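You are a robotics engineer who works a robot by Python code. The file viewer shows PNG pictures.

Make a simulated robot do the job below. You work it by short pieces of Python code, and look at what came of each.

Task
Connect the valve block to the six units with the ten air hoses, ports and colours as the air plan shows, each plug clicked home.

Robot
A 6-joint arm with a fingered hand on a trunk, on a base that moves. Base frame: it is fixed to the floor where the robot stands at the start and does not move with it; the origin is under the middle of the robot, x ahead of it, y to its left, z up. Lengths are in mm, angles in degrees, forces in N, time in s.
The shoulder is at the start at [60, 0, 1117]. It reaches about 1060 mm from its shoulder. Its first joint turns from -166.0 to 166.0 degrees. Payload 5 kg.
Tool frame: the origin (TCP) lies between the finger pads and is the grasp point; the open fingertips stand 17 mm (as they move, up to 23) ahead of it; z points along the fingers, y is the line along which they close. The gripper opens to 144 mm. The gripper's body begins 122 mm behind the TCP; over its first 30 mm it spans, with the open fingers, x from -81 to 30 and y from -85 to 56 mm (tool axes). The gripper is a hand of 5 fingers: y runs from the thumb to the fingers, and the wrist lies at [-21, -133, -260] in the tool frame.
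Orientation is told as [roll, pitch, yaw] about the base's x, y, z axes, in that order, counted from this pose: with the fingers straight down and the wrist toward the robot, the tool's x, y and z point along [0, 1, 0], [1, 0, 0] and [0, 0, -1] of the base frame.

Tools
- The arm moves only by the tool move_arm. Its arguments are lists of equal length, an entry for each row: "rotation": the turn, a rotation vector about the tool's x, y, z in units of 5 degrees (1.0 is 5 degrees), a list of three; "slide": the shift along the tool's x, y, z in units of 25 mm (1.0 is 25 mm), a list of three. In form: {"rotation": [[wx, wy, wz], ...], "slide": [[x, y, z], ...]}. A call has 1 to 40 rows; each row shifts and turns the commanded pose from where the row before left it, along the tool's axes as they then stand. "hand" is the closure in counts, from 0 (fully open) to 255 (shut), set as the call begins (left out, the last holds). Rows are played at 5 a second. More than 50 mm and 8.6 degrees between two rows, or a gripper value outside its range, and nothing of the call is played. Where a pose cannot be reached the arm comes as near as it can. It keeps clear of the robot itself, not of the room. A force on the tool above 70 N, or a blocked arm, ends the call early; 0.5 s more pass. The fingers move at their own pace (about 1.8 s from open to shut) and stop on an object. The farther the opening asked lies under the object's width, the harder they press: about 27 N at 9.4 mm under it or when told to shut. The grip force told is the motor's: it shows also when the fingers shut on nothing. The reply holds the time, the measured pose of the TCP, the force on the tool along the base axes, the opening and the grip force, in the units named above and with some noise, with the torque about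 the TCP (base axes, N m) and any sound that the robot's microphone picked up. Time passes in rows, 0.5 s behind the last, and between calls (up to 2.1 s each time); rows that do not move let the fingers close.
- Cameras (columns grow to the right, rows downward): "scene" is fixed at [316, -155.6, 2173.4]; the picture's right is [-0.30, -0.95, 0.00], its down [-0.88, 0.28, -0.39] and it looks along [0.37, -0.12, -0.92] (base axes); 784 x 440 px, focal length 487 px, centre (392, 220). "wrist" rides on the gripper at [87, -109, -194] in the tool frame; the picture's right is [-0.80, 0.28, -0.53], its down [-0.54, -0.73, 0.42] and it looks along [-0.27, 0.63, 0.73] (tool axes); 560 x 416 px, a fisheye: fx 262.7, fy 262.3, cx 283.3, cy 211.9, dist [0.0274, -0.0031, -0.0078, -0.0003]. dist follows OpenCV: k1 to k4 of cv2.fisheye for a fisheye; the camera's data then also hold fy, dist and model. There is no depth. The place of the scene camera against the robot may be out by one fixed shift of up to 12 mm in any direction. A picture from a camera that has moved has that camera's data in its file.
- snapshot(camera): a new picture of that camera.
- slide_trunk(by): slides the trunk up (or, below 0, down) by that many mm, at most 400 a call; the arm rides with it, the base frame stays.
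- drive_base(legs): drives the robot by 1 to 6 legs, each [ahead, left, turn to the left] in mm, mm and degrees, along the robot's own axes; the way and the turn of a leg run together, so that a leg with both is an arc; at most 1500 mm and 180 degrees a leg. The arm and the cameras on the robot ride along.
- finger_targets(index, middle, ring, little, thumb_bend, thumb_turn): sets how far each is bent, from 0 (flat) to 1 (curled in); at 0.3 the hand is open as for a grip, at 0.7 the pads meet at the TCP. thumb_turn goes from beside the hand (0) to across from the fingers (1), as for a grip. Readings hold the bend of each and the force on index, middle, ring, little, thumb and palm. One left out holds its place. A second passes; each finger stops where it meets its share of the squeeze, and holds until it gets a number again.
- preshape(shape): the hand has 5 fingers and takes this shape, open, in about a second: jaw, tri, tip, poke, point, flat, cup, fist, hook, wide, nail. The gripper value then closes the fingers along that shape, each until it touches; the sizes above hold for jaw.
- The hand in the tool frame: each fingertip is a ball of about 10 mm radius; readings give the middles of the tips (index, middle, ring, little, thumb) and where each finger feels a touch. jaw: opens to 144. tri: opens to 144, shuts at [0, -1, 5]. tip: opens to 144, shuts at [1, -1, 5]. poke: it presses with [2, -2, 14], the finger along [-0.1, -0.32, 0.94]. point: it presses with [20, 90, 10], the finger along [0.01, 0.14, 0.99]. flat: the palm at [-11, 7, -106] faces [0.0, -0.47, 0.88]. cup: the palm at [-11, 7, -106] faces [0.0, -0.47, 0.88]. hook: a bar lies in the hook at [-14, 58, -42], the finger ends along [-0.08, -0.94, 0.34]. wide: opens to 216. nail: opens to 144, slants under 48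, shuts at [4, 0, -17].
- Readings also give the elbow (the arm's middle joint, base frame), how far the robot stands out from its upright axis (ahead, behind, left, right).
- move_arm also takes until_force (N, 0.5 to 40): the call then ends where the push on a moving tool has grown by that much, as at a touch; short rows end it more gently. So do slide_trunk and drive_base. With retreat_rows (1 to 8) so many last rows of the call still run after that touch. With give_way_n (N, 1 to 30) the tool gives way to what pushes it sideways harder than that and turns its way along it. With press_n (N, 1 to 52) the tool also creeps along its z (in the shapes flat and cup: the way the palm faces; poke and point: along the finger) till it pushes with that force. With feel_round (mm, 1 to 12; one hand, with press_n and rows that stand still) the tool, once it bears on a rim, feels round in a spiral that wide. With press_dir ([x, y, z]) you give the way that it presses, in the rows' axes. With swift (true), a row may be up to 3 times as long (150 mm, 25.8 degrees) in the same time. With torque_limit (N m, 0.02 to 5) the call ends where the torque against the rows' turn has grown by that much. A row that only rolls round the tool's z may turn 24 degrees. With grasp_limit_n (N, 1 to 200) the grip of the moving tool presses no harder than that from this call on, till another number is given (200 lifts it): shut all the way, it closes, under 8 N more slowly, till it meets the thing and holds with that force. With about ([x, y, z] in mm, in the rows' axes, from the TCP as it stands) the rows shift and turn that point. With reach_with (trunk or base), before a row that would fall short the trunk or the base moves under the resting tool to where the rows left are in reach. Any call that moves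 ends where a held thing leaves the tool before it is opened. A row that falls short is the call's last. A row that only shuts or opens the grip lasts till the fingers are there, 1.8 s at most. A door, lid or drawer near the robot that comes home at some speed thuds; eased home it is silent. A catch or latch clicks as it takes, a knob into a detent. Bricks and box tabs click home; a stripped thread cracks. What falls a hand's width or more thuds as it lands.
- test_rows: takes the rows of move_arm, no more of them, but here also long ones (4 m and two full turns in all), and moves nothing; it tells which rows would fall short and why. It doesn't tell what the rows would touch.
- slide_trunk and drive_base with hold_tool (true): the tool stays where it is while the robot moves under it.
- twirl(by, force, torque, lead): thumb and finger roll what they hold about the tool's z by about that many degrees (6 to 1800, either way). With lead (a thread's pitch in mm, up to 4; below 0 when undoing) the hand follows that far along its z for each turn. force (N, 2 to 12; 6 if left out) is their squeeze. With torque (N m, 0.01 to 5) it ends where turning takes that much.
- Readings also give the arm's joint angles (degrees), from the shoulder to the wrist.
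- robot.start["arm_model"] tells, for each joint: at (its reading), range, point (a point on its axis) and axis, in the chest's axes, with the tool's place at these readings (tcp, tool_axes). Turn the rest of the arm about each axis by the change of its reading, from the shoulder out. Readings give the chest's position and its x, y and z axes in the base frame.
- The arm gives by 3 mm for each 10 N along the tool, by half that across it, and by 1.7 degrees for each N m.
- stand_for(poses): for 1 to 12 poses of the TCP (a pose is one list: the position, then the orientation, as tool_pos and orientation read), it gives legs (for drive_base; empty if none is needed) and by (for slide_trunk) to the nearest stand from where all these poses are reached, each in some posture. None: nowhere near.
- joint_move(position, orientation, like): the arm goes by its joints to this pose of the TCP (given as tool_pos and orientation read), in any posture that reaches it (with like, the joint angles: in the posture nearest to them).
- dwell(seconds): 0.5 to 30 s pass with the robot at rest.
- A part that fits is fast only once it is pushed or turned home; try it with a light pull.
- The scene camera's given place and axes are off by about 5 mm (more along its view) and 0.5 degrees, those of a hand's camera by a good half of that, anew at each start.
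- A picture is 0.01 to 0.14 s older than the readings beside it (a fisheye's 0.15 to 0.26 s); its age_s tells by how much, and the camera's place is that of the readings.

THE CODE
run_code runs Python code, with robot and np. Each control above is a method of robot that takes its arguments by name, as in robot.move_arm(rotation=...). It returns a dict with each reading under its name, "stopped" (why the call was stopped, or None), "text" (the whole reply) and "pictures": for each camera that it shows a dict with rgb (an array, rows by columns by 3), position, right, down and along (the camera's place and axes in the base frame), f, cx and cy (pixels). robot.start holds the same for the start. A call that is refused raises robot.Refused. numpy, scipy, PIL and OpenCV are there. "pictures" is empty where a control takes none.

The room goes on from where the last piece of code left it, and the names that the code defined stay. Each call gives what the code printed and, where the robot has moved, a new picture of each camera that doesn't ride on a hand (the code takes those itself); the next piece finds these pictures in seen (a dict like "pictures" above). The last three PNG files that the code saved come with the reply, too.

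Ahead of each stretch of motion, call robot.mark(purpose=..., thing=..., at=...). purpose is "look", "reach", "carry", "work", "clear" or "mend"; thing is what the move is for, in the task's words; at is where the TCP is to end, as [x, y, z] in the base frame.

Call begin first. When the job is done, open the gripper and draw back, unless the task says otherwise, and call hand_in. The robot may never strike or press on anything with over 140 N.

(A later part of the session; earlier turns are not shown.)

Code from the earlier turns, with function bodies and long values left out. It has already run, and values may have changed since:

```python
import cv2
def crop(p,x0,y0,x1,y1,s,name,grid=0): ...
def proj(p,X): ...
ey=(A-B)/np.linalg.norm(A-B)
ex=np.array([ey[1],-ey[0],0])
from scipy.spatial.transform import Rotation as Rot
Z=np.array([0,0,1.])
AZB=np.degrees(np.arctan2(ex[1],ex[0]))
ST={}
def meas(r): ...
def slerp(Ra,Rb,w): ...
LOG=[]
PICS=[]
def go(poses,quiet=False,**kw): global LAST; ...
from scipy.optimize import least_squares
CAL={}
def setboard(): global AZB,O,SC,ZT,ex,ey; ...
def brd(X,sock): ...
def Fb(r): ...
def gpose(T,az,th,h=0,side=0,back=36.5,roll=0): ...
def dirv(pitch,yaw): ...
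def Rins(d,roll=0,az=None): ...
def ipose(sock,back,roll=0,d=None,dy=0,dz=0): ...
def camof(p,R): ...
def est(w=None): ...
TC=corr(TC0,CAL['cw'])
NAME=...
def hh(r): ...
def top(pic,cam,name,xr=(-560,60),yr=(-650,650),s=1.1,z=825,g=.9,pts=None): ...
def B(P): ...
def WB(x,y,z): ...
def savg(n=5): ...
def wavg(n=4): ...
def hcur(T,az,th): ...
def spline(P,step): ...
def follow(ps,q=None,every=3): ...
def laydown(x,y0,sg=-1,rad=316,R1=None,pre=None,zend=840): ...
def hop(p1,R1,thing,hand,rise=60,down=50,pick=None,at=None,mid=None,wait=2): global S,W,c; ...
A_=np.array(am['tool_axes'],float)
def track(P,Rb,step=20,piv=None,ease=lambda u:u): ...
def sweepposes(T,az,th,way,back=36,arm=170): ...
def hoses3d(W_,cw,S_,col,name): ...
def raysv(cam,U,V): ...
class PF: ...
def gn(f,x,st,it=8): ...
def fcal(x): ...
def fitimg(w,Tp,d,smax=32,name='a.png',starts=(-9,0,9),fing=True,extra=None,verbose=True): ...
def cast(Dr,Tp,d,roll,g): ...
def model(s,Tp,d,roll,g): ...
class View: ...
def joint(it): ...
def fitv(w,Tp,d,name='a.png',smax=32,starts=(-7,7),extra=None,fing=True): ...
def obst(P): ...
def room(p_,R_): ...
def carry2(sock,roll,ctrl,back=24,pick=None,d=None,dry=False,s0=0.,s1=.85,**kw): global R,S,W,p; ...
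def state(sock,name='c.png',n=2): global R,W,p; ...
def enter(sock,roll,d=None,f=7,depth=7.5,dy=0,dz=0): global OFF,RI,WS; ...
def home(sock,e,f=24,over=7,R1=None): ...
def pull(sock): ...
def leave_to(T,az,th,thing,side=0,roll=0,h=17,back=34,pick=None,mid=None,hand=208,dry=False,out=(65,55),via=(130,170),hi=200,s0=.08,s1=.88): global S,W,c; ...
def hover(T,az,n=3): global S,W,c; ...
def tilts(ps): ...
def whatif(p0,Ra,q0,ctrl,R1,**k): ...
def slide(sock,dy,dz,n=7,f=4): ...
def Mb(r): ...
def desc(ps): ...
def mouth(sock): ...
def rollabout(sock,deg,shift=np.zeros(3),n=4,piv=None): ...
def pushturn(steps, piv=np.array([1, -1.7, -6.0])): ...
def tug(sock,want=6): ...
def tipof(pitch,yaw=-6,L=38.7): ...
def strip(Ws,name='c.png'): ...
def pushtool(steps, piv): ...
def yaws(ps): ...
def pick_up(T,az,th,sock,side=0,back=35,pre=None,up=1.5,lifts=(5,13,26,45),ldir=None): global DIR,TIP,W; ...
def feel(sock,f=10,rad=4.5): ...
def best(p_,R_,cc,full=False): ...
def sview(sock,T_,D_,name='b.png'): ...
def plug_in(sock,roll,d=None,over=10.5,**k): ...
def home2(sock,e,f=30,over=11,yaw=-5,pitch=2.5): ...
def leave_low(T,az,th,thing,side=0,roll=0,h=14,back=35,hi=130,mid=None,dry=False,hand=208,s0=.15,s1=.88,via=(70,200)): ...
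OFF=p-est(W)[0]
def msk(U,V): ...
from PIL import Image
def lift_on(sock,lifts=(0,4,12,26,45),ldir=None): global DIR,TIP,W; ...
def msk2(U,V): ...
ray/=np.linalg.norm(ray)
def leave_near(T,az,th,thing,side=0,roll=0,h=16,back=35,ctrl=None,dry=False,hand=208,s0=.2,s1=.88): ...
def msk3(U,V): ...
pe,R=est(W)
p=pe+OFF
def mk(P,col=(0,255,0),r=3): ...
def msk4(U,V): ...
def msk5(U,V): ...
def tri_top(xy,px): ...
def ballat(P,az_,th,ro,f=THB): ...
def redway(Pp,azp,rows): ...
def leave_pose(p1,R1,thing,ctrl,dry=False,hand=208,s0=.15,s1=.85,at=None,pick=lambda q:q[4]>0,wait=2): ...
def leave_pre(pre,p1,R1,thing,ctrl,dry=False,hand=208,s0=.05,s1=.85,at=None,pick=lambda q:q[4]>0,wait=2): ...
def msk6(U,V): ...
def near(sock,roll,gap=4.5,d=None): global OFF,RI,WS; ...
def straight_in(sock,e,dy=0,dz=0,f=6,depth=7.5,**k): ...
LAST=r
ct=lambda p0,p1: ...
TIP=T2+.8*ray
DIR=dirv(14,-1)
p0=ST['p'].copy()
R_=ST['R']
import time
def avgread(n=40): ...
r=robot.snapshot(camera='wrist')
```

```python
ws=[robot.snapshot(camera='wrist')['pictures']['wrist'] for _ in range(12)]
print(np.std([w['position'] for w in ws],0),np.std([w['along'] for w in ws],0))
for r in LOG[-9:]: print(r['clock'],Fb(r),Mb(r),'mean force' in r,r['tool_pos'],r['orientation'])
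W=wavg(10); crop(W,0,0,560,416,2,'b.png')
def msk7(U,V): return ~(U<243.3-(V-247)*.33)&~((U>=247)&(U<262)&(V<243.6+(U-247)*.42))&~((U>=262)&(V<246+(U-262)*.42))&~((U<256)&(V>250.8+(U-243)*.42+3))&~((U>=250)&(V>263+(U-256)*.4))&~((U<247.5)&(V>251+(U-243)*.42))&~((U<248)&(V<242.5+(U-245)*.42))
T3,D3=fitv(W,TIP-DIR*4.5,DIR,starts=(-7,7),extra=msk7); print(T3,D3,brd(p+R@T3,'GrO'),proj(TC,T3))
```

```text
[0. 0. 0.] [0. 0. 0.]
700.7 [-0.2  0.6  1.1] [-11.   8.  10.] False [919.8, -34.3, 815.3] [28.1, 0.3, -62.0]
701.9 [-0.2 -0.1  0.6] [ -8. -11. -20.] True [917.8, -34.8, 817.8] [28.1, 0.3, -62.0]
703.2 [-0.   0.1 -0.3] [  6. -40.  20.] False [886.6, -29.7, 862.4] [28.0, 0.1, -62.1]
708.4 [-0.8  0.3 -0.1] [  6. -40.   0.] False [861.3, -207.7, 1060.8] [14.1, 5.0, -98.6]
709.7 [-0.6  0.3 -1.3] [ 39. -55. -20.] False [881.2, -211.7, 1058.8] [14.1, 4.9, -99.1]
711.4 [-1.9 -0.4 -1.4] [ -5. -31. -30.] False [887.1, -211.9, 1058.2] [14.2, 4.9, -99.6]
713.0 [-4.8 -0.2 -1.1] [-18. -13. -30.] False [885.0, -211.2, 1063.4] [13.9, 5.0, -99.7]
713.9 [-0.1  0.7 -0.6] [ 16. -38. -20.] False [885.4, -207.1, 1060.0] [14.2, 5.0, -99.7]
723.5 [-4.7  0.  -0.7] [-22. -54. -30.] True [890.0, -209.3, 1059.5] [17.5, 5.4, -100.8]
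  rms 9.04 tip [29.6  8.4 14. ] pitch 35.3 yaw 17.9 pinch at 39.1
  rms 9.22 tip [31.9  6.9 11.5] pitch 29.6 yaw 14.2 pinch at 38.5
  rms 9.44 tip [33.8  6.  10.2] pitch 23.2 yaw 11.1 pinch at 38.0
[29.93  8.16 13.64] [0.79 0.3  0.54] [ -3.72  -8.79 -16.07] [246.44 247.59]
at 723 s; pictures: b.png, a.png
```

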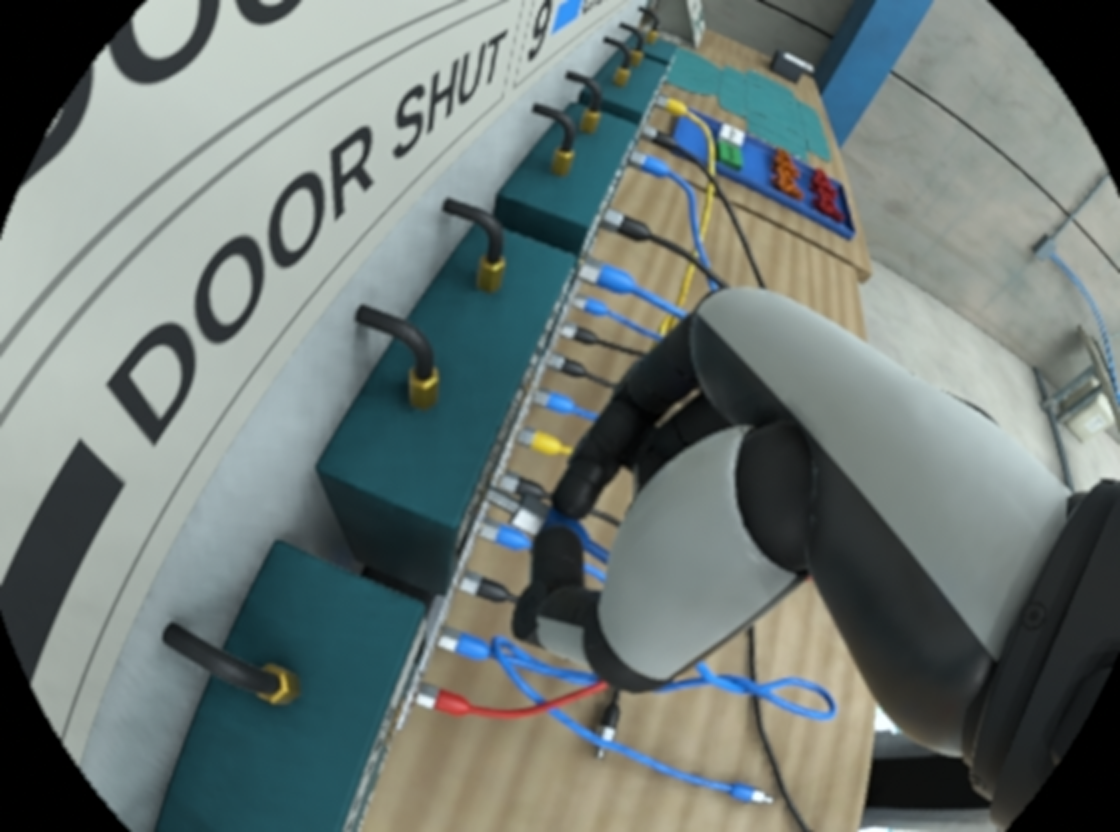

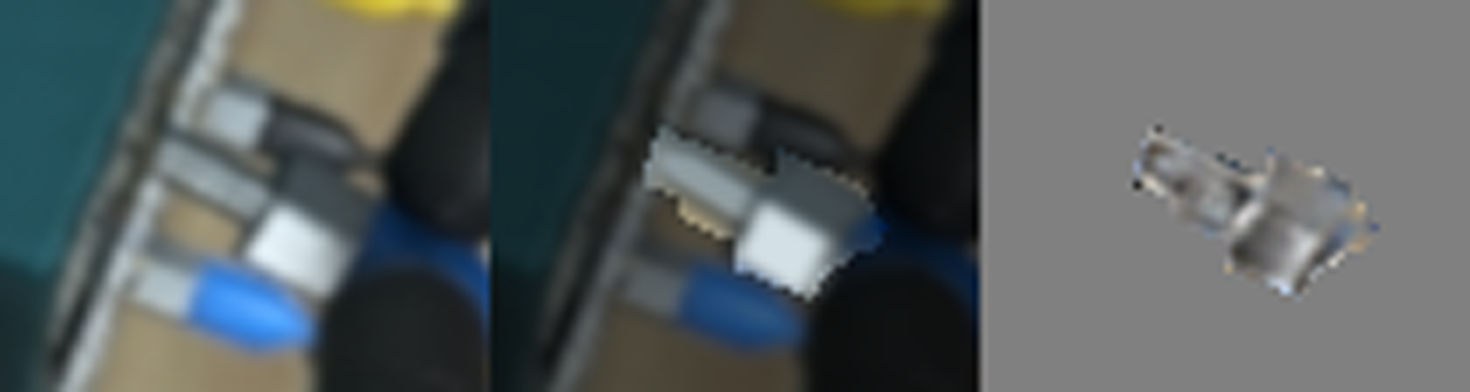

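```python
def ringview(W,p,R,sock,name,box=(220,225,275,280),s=18):
    x0,y0,x1,y1=box; cm=camof(p,R)
    im=cv2.resize(W['rgb'][y0:y1,x0:x1],None,fx=s,fy=s,interpolation=cv2.INTER_CUBIC).astype(np.float32)
    g=im.mean(2,keepdims=True); im=np.clip((g+(im-g)*2.5)*1.35,0,255).astype(np.uint8).copy()
    def mk(P,col,r=3):
        u=proj(cm,P); cv2.circle(im,(int((u[0]-x0+.5)*s),int((u[1]-y0+.5)*s)),r,col,-1)
    mk(CAL['P'][sock],(255,0,255),4)
    for a in np.radians(np.arange(0,360,30)): mk(CAL['P'][sock]+9.5*(ey*np.cos(a)+Z*np.sin(a)),(0,255,0),2)
    Image.fromarray(im).save(name)
W=wavg(24); pe,R=est(W); p=pe+OFF
ringview(W,p,R,'GrO','a.png'); print(B(W['position']))
Wn=[w for w in PICS if w['r'] is not None and abs(w['r']['clock']-709.7)<.1]; print(len(Wn))
pn,Rn=est(Wn[0]); ringview(Wn[0],pn+OFF,Rn,'GrO','b.png',(210,220,265,275))
```

```text
[  -7.83  194.77 1280.6 ]
1
at 723 s; pictures: a.png, b.png
```

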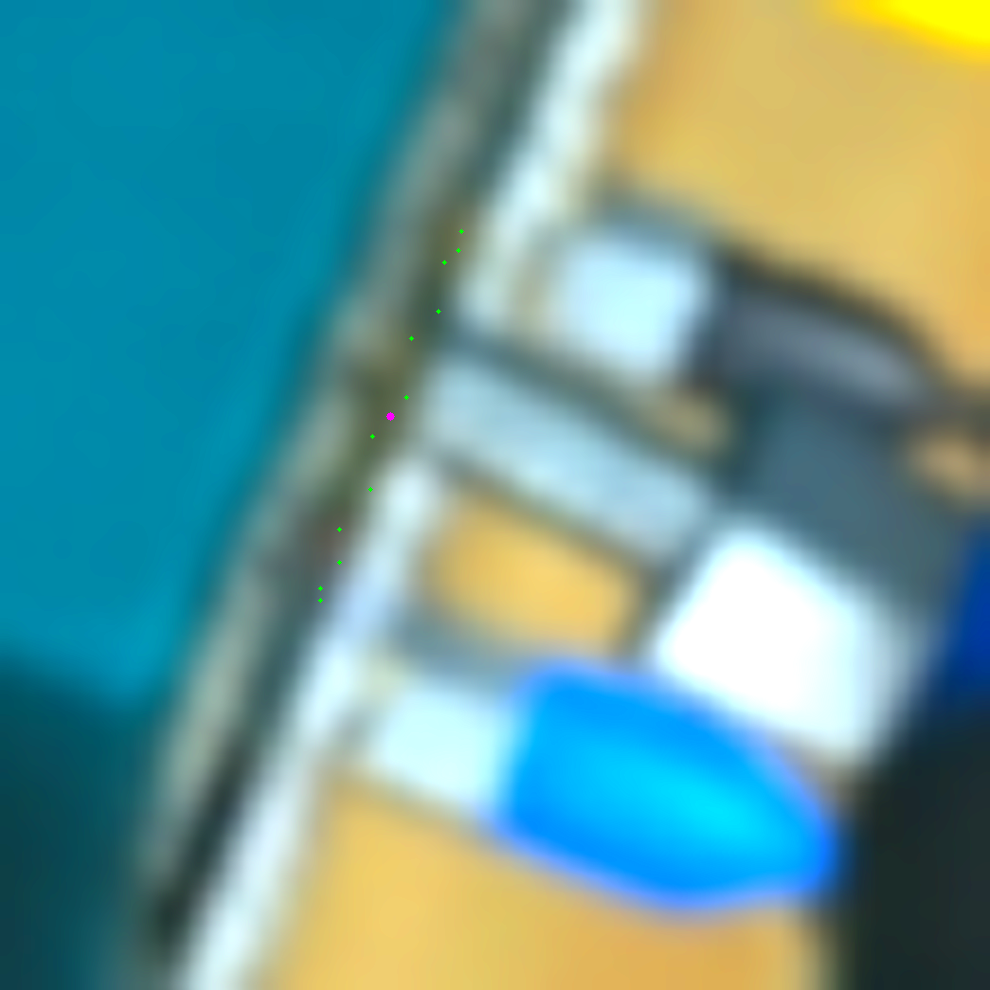

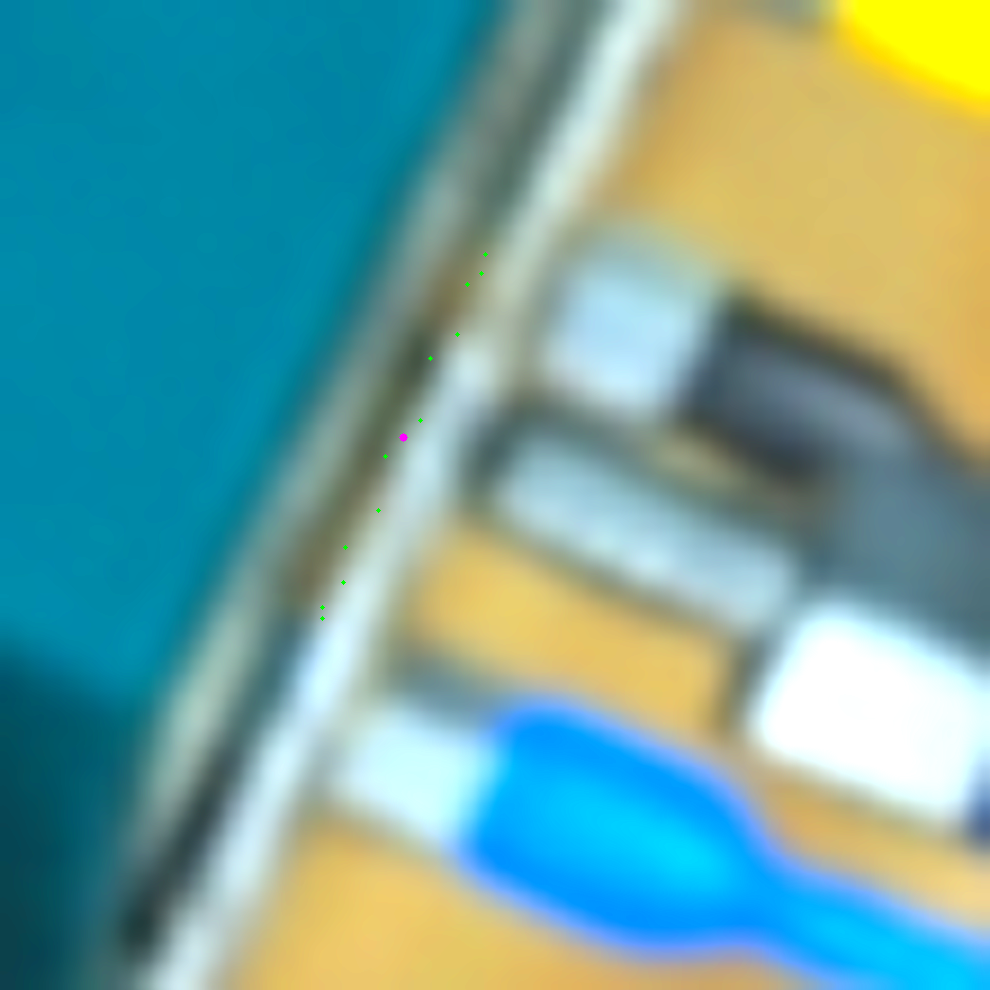

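```python
robot.mark(purpose='mend',thing='hose plug into '+NAME['GrO'],at=(CAL['P']['GrO']-20*ex).round().tolist())
def onray(px,ref):
    s=least_squares(lambda t:np.r_[(proj(TC,t)-np.array(px))*10,(t-ref)@ray],ref); return s.x
TIP=onray((241.6,246.2),TIP-DIR*5.2-ray*1.2); print(TIP,brd(p+R@TIP,'GrO'))
ST['p'],ST['R']=p,R
tip0=p+R@TIP; RI=Rins(dirv(14,0),5); rw=RI@ray; rw=rw-ex*(rw@ex); rw/=np.linalg.norm(rw); pw=np.cross(ex,rw); pw*=np.sign(pw@ey); print(rw@ey,rw[2],pw@ey,pw[2])
t1=tip0-ex*2.5+pw*.7+rw*1.5
Rm=slerp(R,RI,.5)
go([(tip0-ex*2.5-R@TIP,R),(t1-Rm@TIP,Rm),(t1-RI@TIP,RI),(t1-RI@TIP,RI)],quiet=True)
e=state('GrO',n=12); ringview(W,p,R,'GrO','a.png')
```

```text
[38.53 -2.3  -2.44] [ 0.01 -0.21  2.76]
-0.39734078975964954 -0.9176711267078081 0.9176711267078081 -0.39734078975964954
tip [-1.51 -0.75  0.21] F [-0.1 -0.1 -0.1] grip 4.5 27.4 [[4.6, 12.5, -15.3], [5.2, -15.9, -18.5]] heard None shift [0.8 1.6]
at 725 s; pictures: scene, c.png, a.png
```

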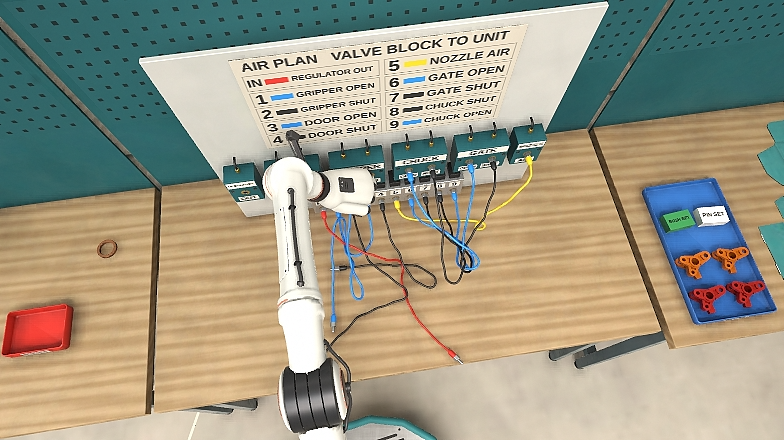

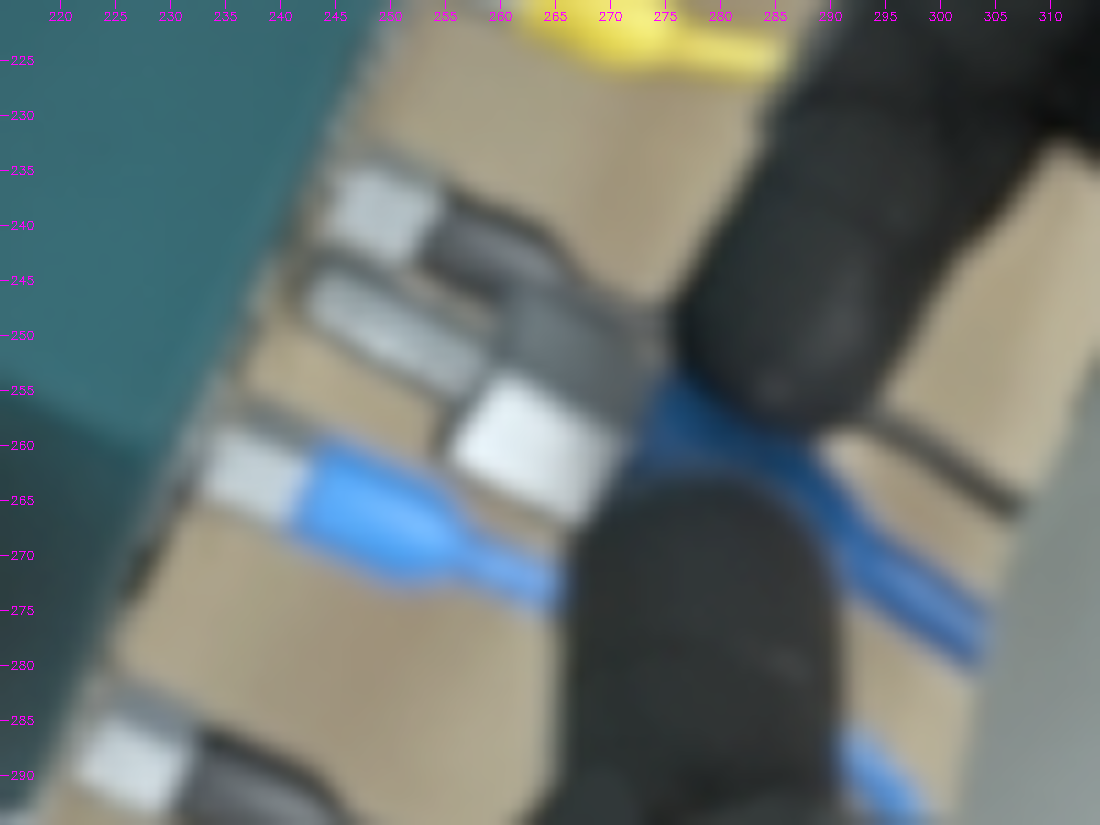

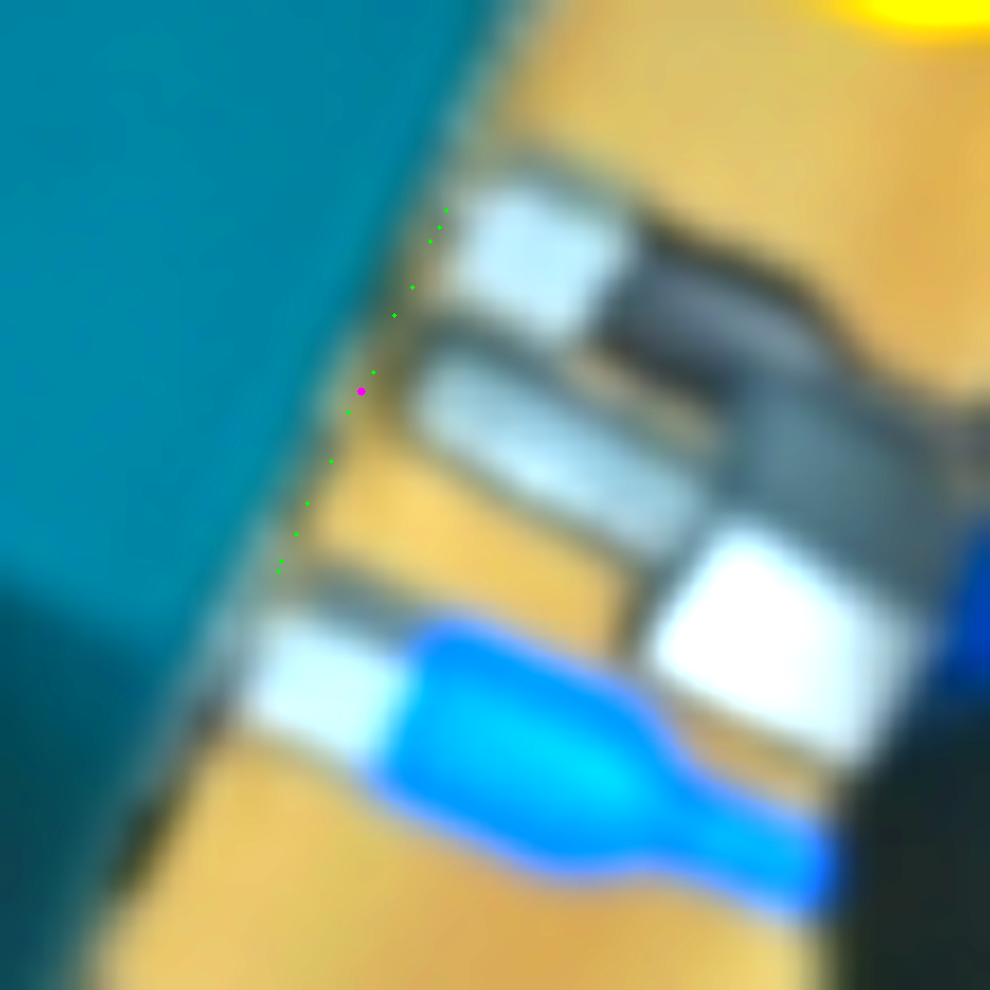

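```python
Wp=[w for w in PICS if w['r'] is not None and abs(w['r']['clock']-723.5)<.1][-1]
for w,px,ring in [(Wn[0],(217.3,258.1),(230.9,242.55)),(Wp,(227.0,263.4),(240.9,246.1)),(W,(228.4,260.3),None)]:
    a,b=est(w); cm=camof(a+OFF,b)
    s=least_squares(lambda t:proj(cm,WB(t[0],t[1],1126.5))-np.array(px),[0,136.]); out=[s.x.round(2)]
    if ring: out.append(least_squares(lambda t:proj(cm,WB(t[0],t[1],CAL['P']['GrO'][2]))-np.array(ring),[0,106.]).x.round(2))
    print(out)
print(B(CAL['P']['GrO']))
a,b=est(W); cm=camof(a+OFF,b); print(least_squares(lambda t:proj(cm,WB(t[0],t[1],CAL['P']['GrO'][2]))-np.array((241.2,245.8)),[0,106.]).x.round(2))
def msk8(U,V): return ~(U<239.5-(V-246)*.38)&~((U>=243)&(U<260)&(V<241.6+(U-243)*.36))&~((U>=260)&(V<246+(U-260)*.3))&~((V>259+(U-250)*.55)&(U>=246))&~((V>256)&(U<247))
T3,D3=fitv(W,TIP,DIR,starts=(-7,7),extra=msk8); print(T3,D3,brd(p+R@T3,'GrO'),proj(TC,T3))
```

```text
[array([  1.37, 142.44]), array([  0.94, 105.02])]
[array([  1.38, 142.76]), array([  0.44, 104.43])]
[array([  1.36, 141.35])]
[  -0.29  105.67 1070.  ]
[ -1.35 104.65]
  rms 9.01 tip [37.4  2.7  4.5] pitch 15.0 yaw 5.3 pinch at 37.2
  rms 10.82 tip [39.8 -3.2 -6.4] pitch -9.0 yaw -8.7 pinch at 32.6
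  rms 10.91 tip [38.6 -1.  -1.7] pitch -4.1 yaw -7.4 pinch at 32.1
[37.37  2.68  4.54] [0.96 0.09 0.26] [-0.95 -5.08 -7.25] [241.56 244.93]
at 725 s; pictures: a.png
```

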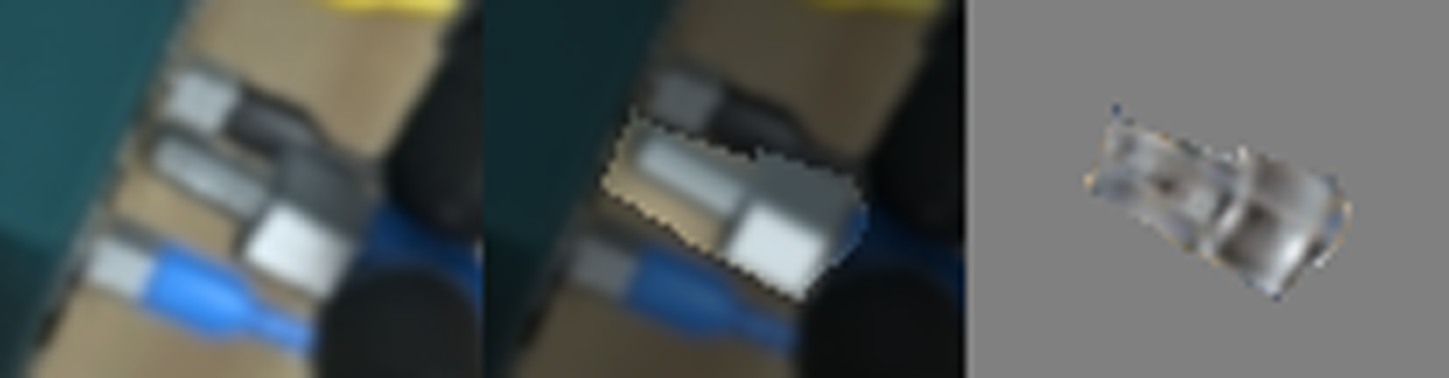

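```python
robot.mark(purpose='work',thing='hose plug into '+NAME['GrO'],at=(CAL['P']['GrO']-20*ex).round().tolist())
def rayslide(sock,ss,dp=0,pre=2.5,f=3.5):
    p0=ST['p'].copy(); R_=ST['R']; dn=(R_.T@ex).round(4).tolist()
    rw=R_@ray; rw=rw-ex*(rw@ex); rw/=np.linalg.norm(rw); pw=np.cross(ex,rw); pw*=np.sign(pw@ey if abs(pw@ey)>.5 else pw[2])
    go([(p0+ex*pre+pw*dp+rw*s,R_) for s in ss],press_n=f,press_dir=dn,quiet=True); print(LAST['stopped']); return state(sock,n=4)
e=rayslide('GrO',[0,0,-.7,-1.4,-2.1,-2.8,-3.5,-4.2,-4.9,-5.6,-5.6],dp=-.6,pre=2); print(mouth('GrO'))
```

```text
None
tip [0.89 0.75 3.65] F [-1.8 -1.5 -5.2] grip 3.9 27.2 [[4.6, 12.5, -15.3], [4.6, -15.2, -17.8]] heard None shift [0.8 1.4]
[ 20. -98.  -7.]
at 727 s; pictures: scene, c.png
```

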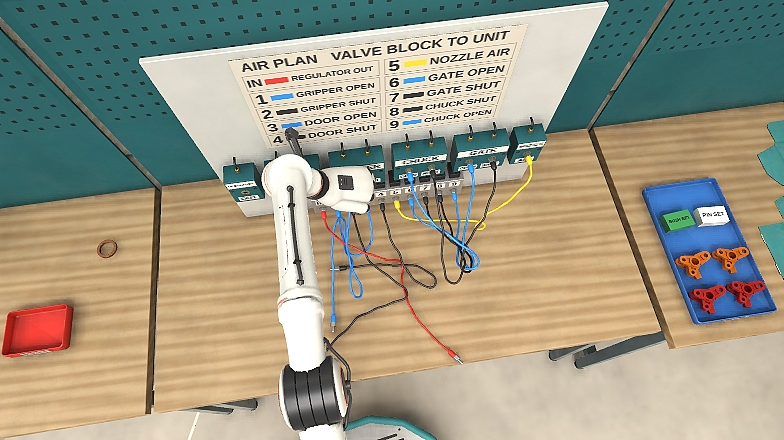

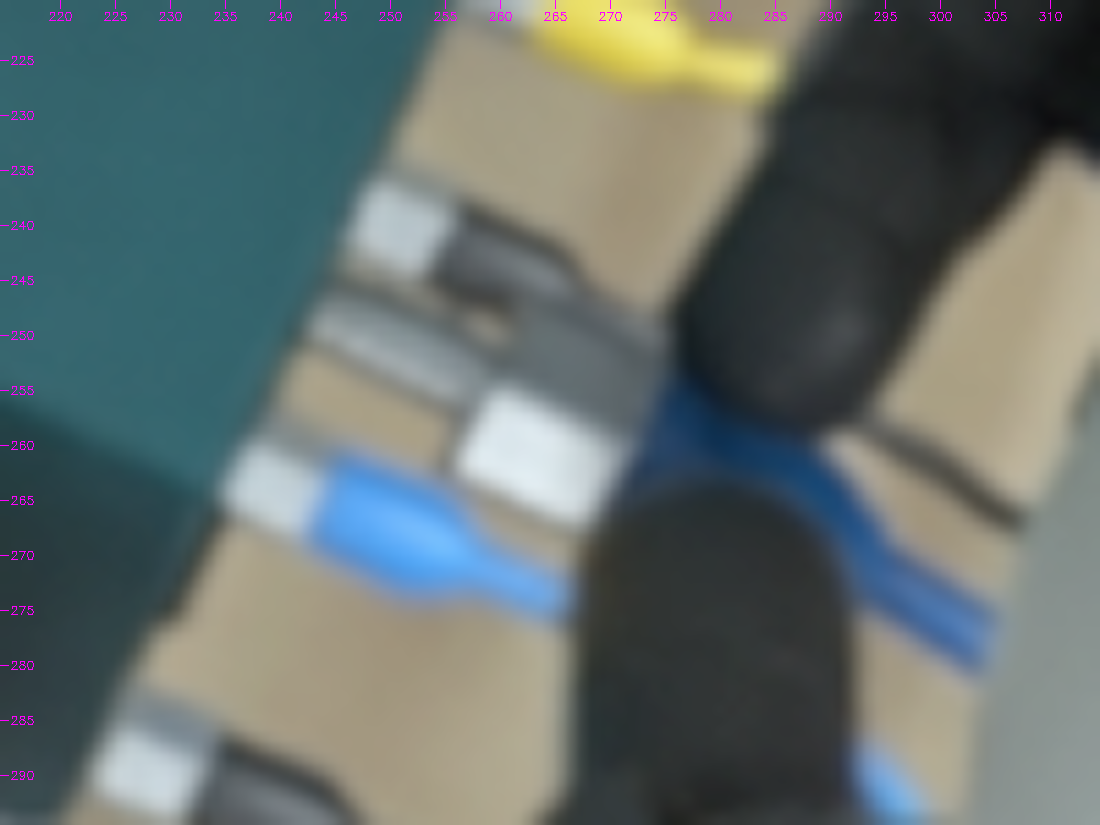

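```python
pin=np.array([4.6,-1.3,-8.]); print(brd(p+R@pin,'GrO'))
p0=ST['p'].copy(); R_=ST['R']
go([(p0+ex*s-Z*min(1,s/3),R_) for s in (1.5,3,4.8,6.8,9)],until_force=12,quiet=True); print(LAST['stopped'])
e=state('GrO',n=4); print(mouth('GrO'),brd(p+R@pin,'GrO'))
```

```text
[-33.39  -0.06   0.95]
None
tip [9.87 0.19 2.46] F [-4.  -2.7 -4.1] grip 3.9 27.3 [[4.6, 12.5, -15.3], [2.9, -14.7, -17.1]] heard None shift [0.8 2.2]
[20. -7. -1.] [-24.42  -0.57  -0.17]
at 728 s; pictures: scene, c.png
```

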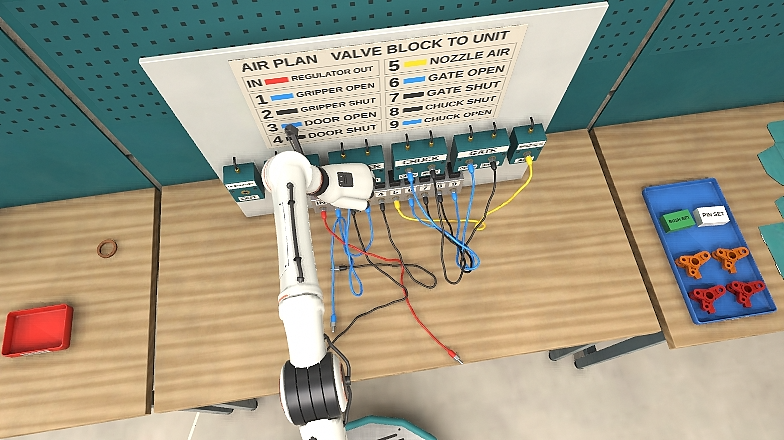

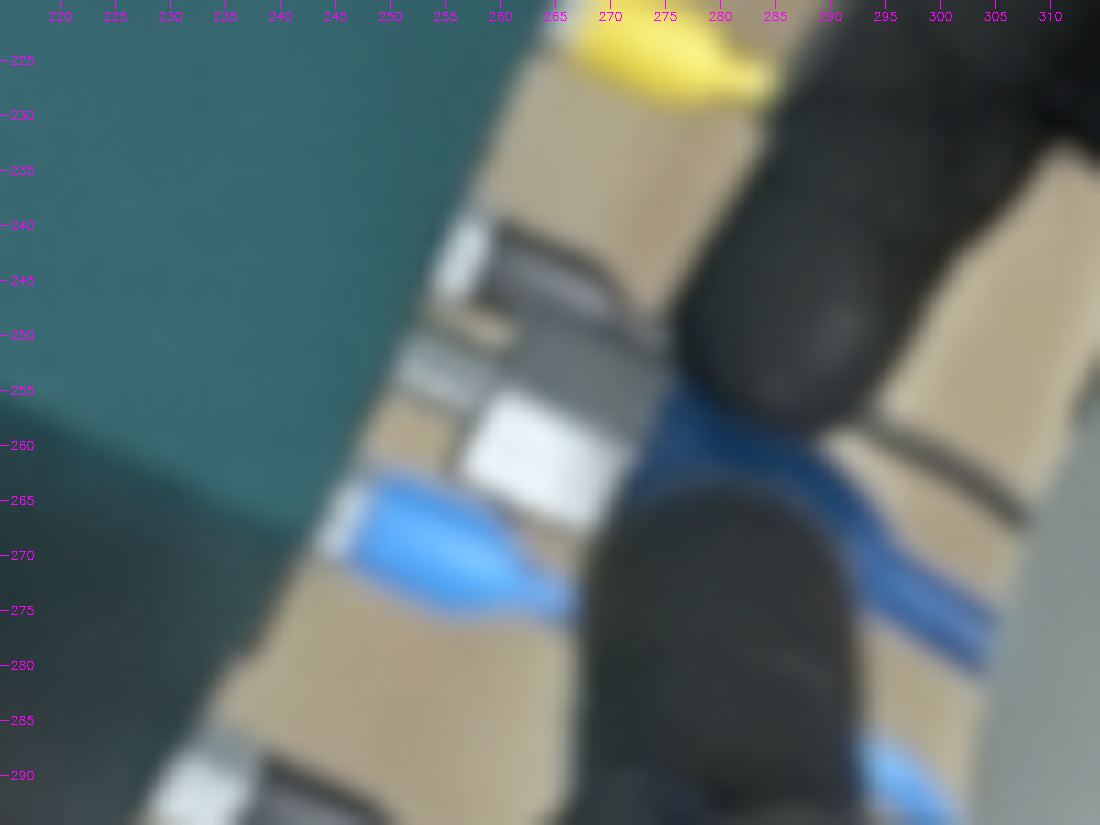

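```python
sn,e=home2('GrO',np.array([8.3,0,0]),over=10,yaw=-4,pitch=2)
print(B(W['position']))
if sn: print(pull('GrO'))
```

```text
None
tip [24.41 -2.32  3.4 ] F [-20.2  -3.4  -4. ] grip 4.1 27.3 [[4.6, 12.5, -15.2], [-1.0, -15.5, -17.7]] heard snap shift [0.8 1.8]
[ 24.  -5. -16.] [28.5, 0.0, 0.1, 0.0, 24.1, 0.1] [[3.8, 6.9, -7.8], None, None, None, [1.0, -7.0, -9.0]]
[  25.74  192.16 1281.2 ]
pull 9.9
9.9
at 731 s; pictures: scene, c.png
```

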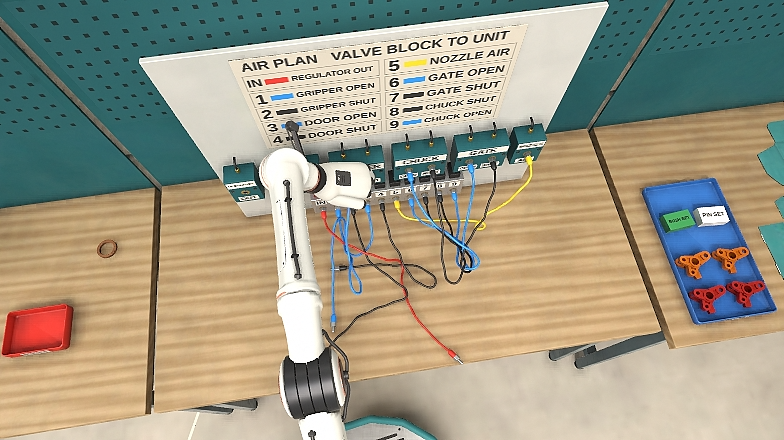

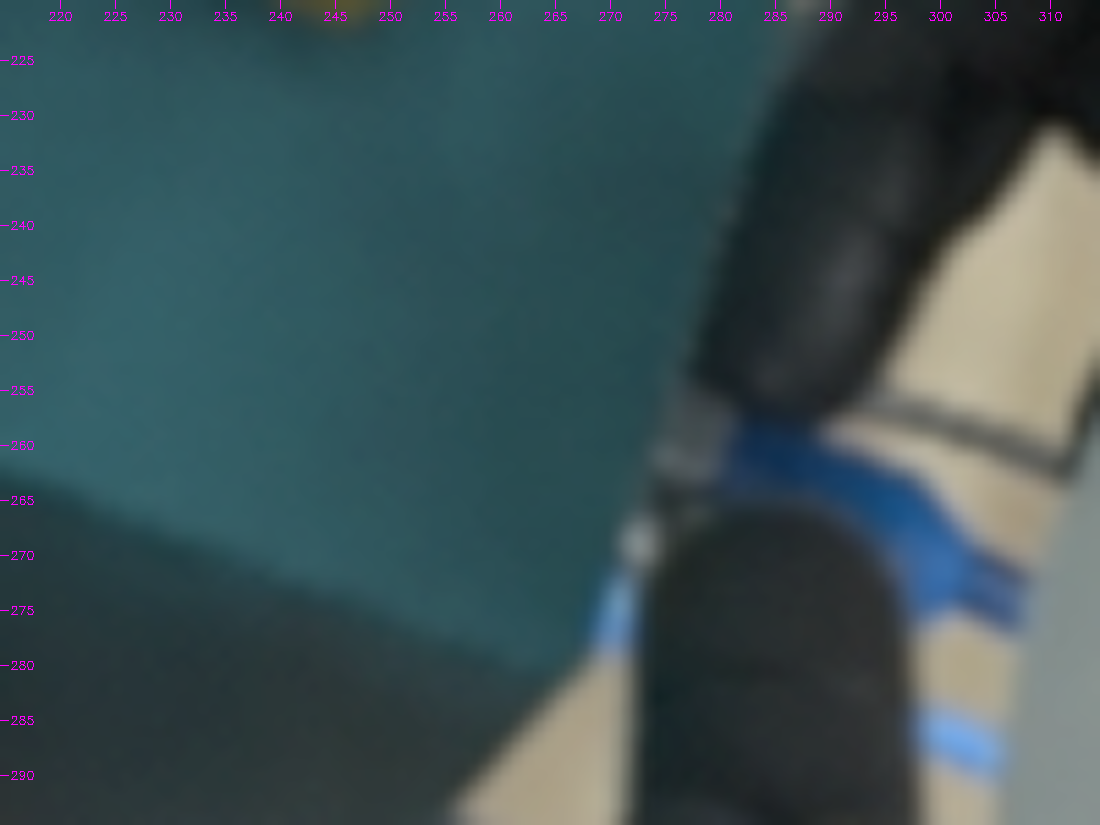

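```python
S=savg(10); top(S,SC,'a.png',(-500,30),(-250,420),1.9); W=wavg(4); crop(W,0,0,560,416,2,'b.png'); crop(W,230,290,450,416,5,'c.png',20)
```

```text
at 731 s; pictures: a.png, b.png, c.png
```

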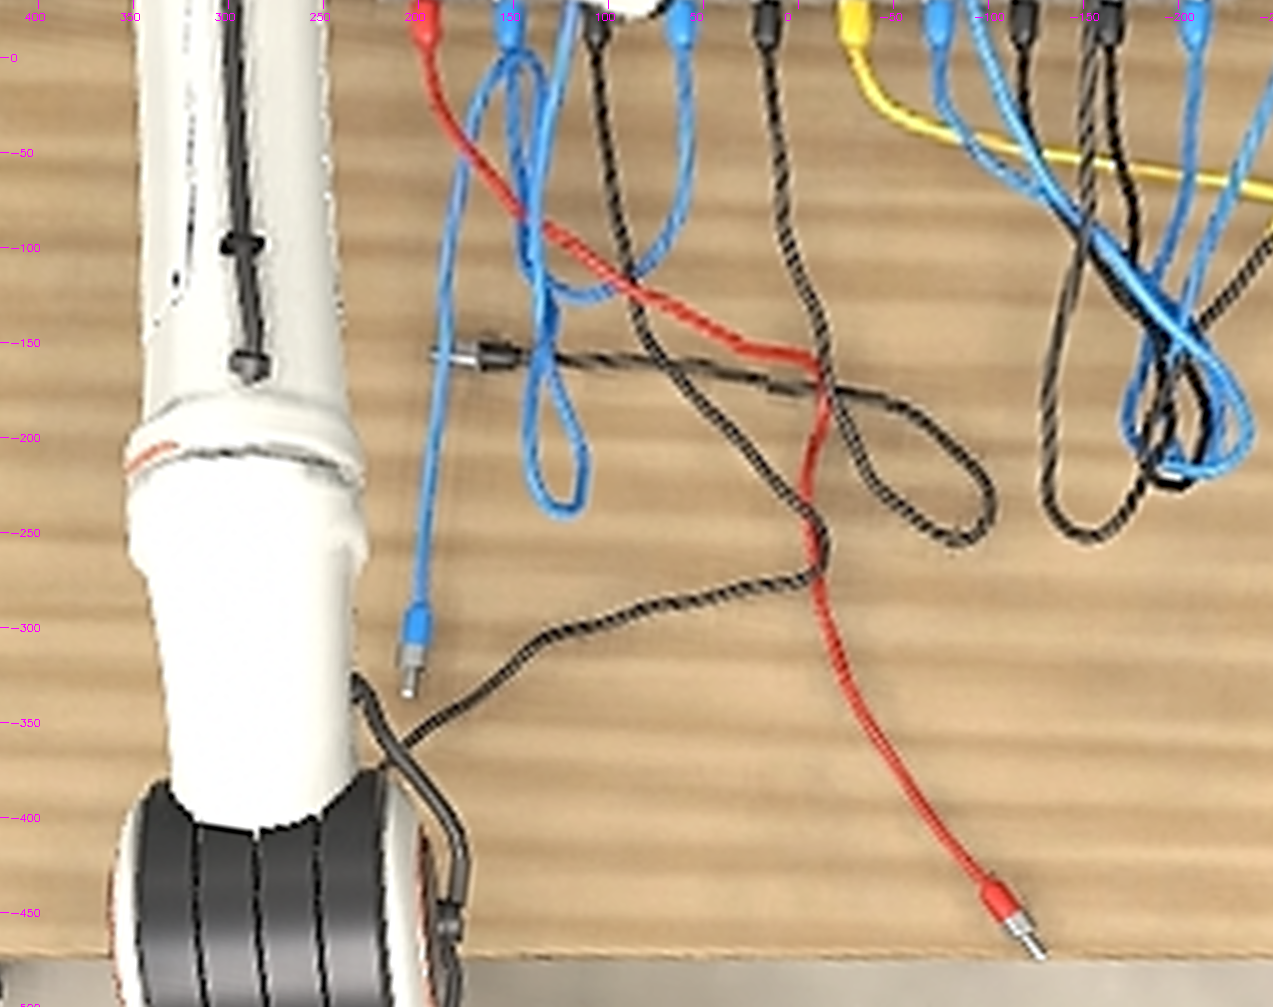

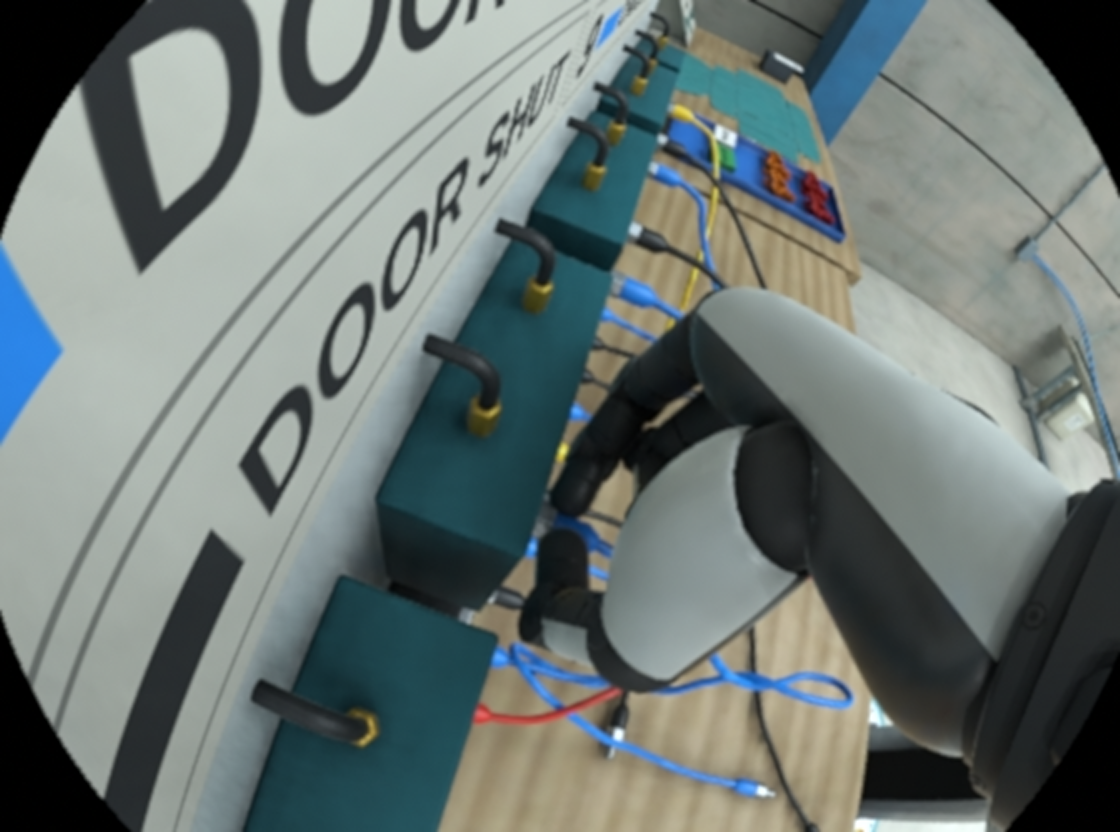

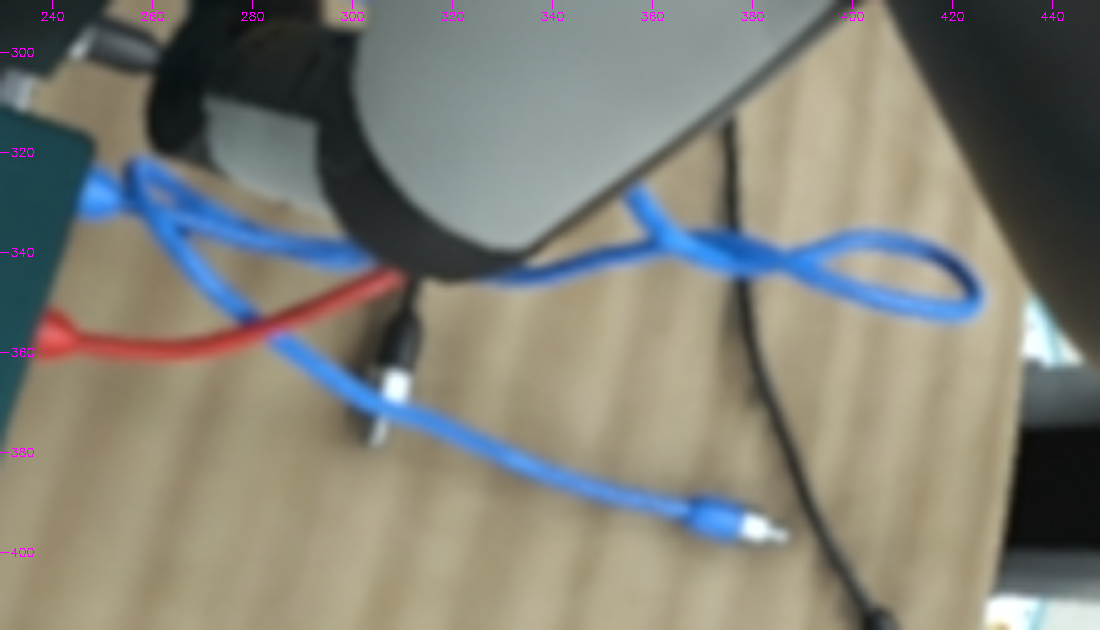

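```python
top(S,SC,'a.png',(-500,-380),(-170,-50),8,z=828)
d=dirv(15,0)
for bx,by,tz in [(-816,100,1170),(-816,60,1170),(-816,30,1170),(-830,60,1170),(-830,100,1170),(-816,60,1117),(-816,0,1117),(-805,40,1170)]:
    c_=WB(bx,by,tz)
    print((bx,by,tz),{k:best(*ipose(k,-24,ro,d),c_) for k,ro in [('GrS',20),('DS',5),('DO',5),('REG',5),('REG',15)]},[best(*gpose(WB(-473,-130,828),AZB+a,28,back=35,h=h_),c_,True) for a,h_ in ((214,0),(208,0),(208,80))],best(*gpose(WB(-422,273,828),AZB+135,28,back=35),c_))
```

```text
(-816, 100, 1170) {'GrS': '66(j3)/71', 'DS': '57(j3)/89', 'DO': '49(j3)/96', 'REG': '36(j3)/101'} [[35.0, 52.0, 95.0, -30.0, 94.0, -168.0], [37.0, 53.0, 93.0, -28.0, 95.0, -166.0], [37.0, 43.0, 96.0, -32.0, 104.0, -170.0]] 16(j3)/52
(-816, 60, 1170) {'GrS': '66(j3)/72', 'DS': '52(j3)/93', 'DO': '42(j3)/102', 'REG': '18(j3)/113'} [[31.0, 50.0, 98.0, -26.0, 91.0, -165.0], [33.0, 51.0, 97.0, -24.0, 92.0, -163.0], [33.0, 41.0, 100.0, -28.0, 101.0, -167.0]] 15(j3)/51
(-816, 30, 1170) {'GrS': '66(j3)/74', 'DS': '48(j3)/97', 'DO': '34(j3)/107', 'REG': 'none'} [[28.0, 49.0, 101.0, -23.0, 90.0, -163.0], [30.0, 50.0, 99.0, -21.0, 90.0, -161.0], [30.0, 40.0, 102.0, -25.0, 100.0, -164.0]] 15(j3)/50
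(-830, 60, 1170) {'GrS': '62(j3)/74', 'DS': '47(j3)/95', 'DO': '34(j3)/105', 'REG': 'none'} [[30.0, 51.0, 95.0, -27.0, 93.0, -165.0], [33.0, 52.0, 94.0, -24.0, 94.0, -164.0], [33.0, 43.0, 97.0, -28.0, 103.0, -167.0]] 17(j3)/51
(-830, 100, 1170) {'GrS': '62(j3)/73', 'DS': '52(j3)/91', 'DO': '43(j3)/98', 'REG': '26(j3)/106'} [[34.0, 53.0, 92.0, -30.0, 96.0, -168.0], [36.0, 54.0, 90.0, -28.0, 97.0, -167.0], [36.0, 45.0, 93.0, -32.0, 106.0, -171.0]] 18(j3)/53
(-816, 60, 1117) {'GrS': '61(j3)/80', 'DS': '47(j3)/100', 'DO': '34(j3)/110', 'REG': 'none'} [[31.0, 44.0, 100.0, -29.0, 97.0, -167.0], [33.0, 44.0, 99.0, -26.0, 98.0, -165.0], [33.0, 35.0, 100.0, -31.0, 109.0, -170.0]] 12(j3)/52
(-816, 0, 1117) {'GrS': '60(j3)/83', 'DS': '34(j3)/110', 'DO': 'none', 'REG': 'none'} [[25.0, 41.0, 105.0, -23.0, 94.0, -162.0], [27.0, 42.0, 104.0, -21.0, 95.0, -161.0], [27.0, 33.0, 105.0, -25.0, 105.0, -164.0]] 13(j3)/48
(-805, 40, 1170) {'GrS': '69(j3)/72', 'DS': '53(j3)/94', 'DO': '42(j3)/103', 'REG': '17(j3)/114'} [[29.0, 48.0, 102.0, -24.0, 89.0, -163.0], [32.0, 49.0, 101.0, -22.0, 90.0, -161.0], [32.0, 39.0, 104.0, -26.0, 99.0, -165.0]] 13(j3)/50
at 731 s; pictures: a.png
```

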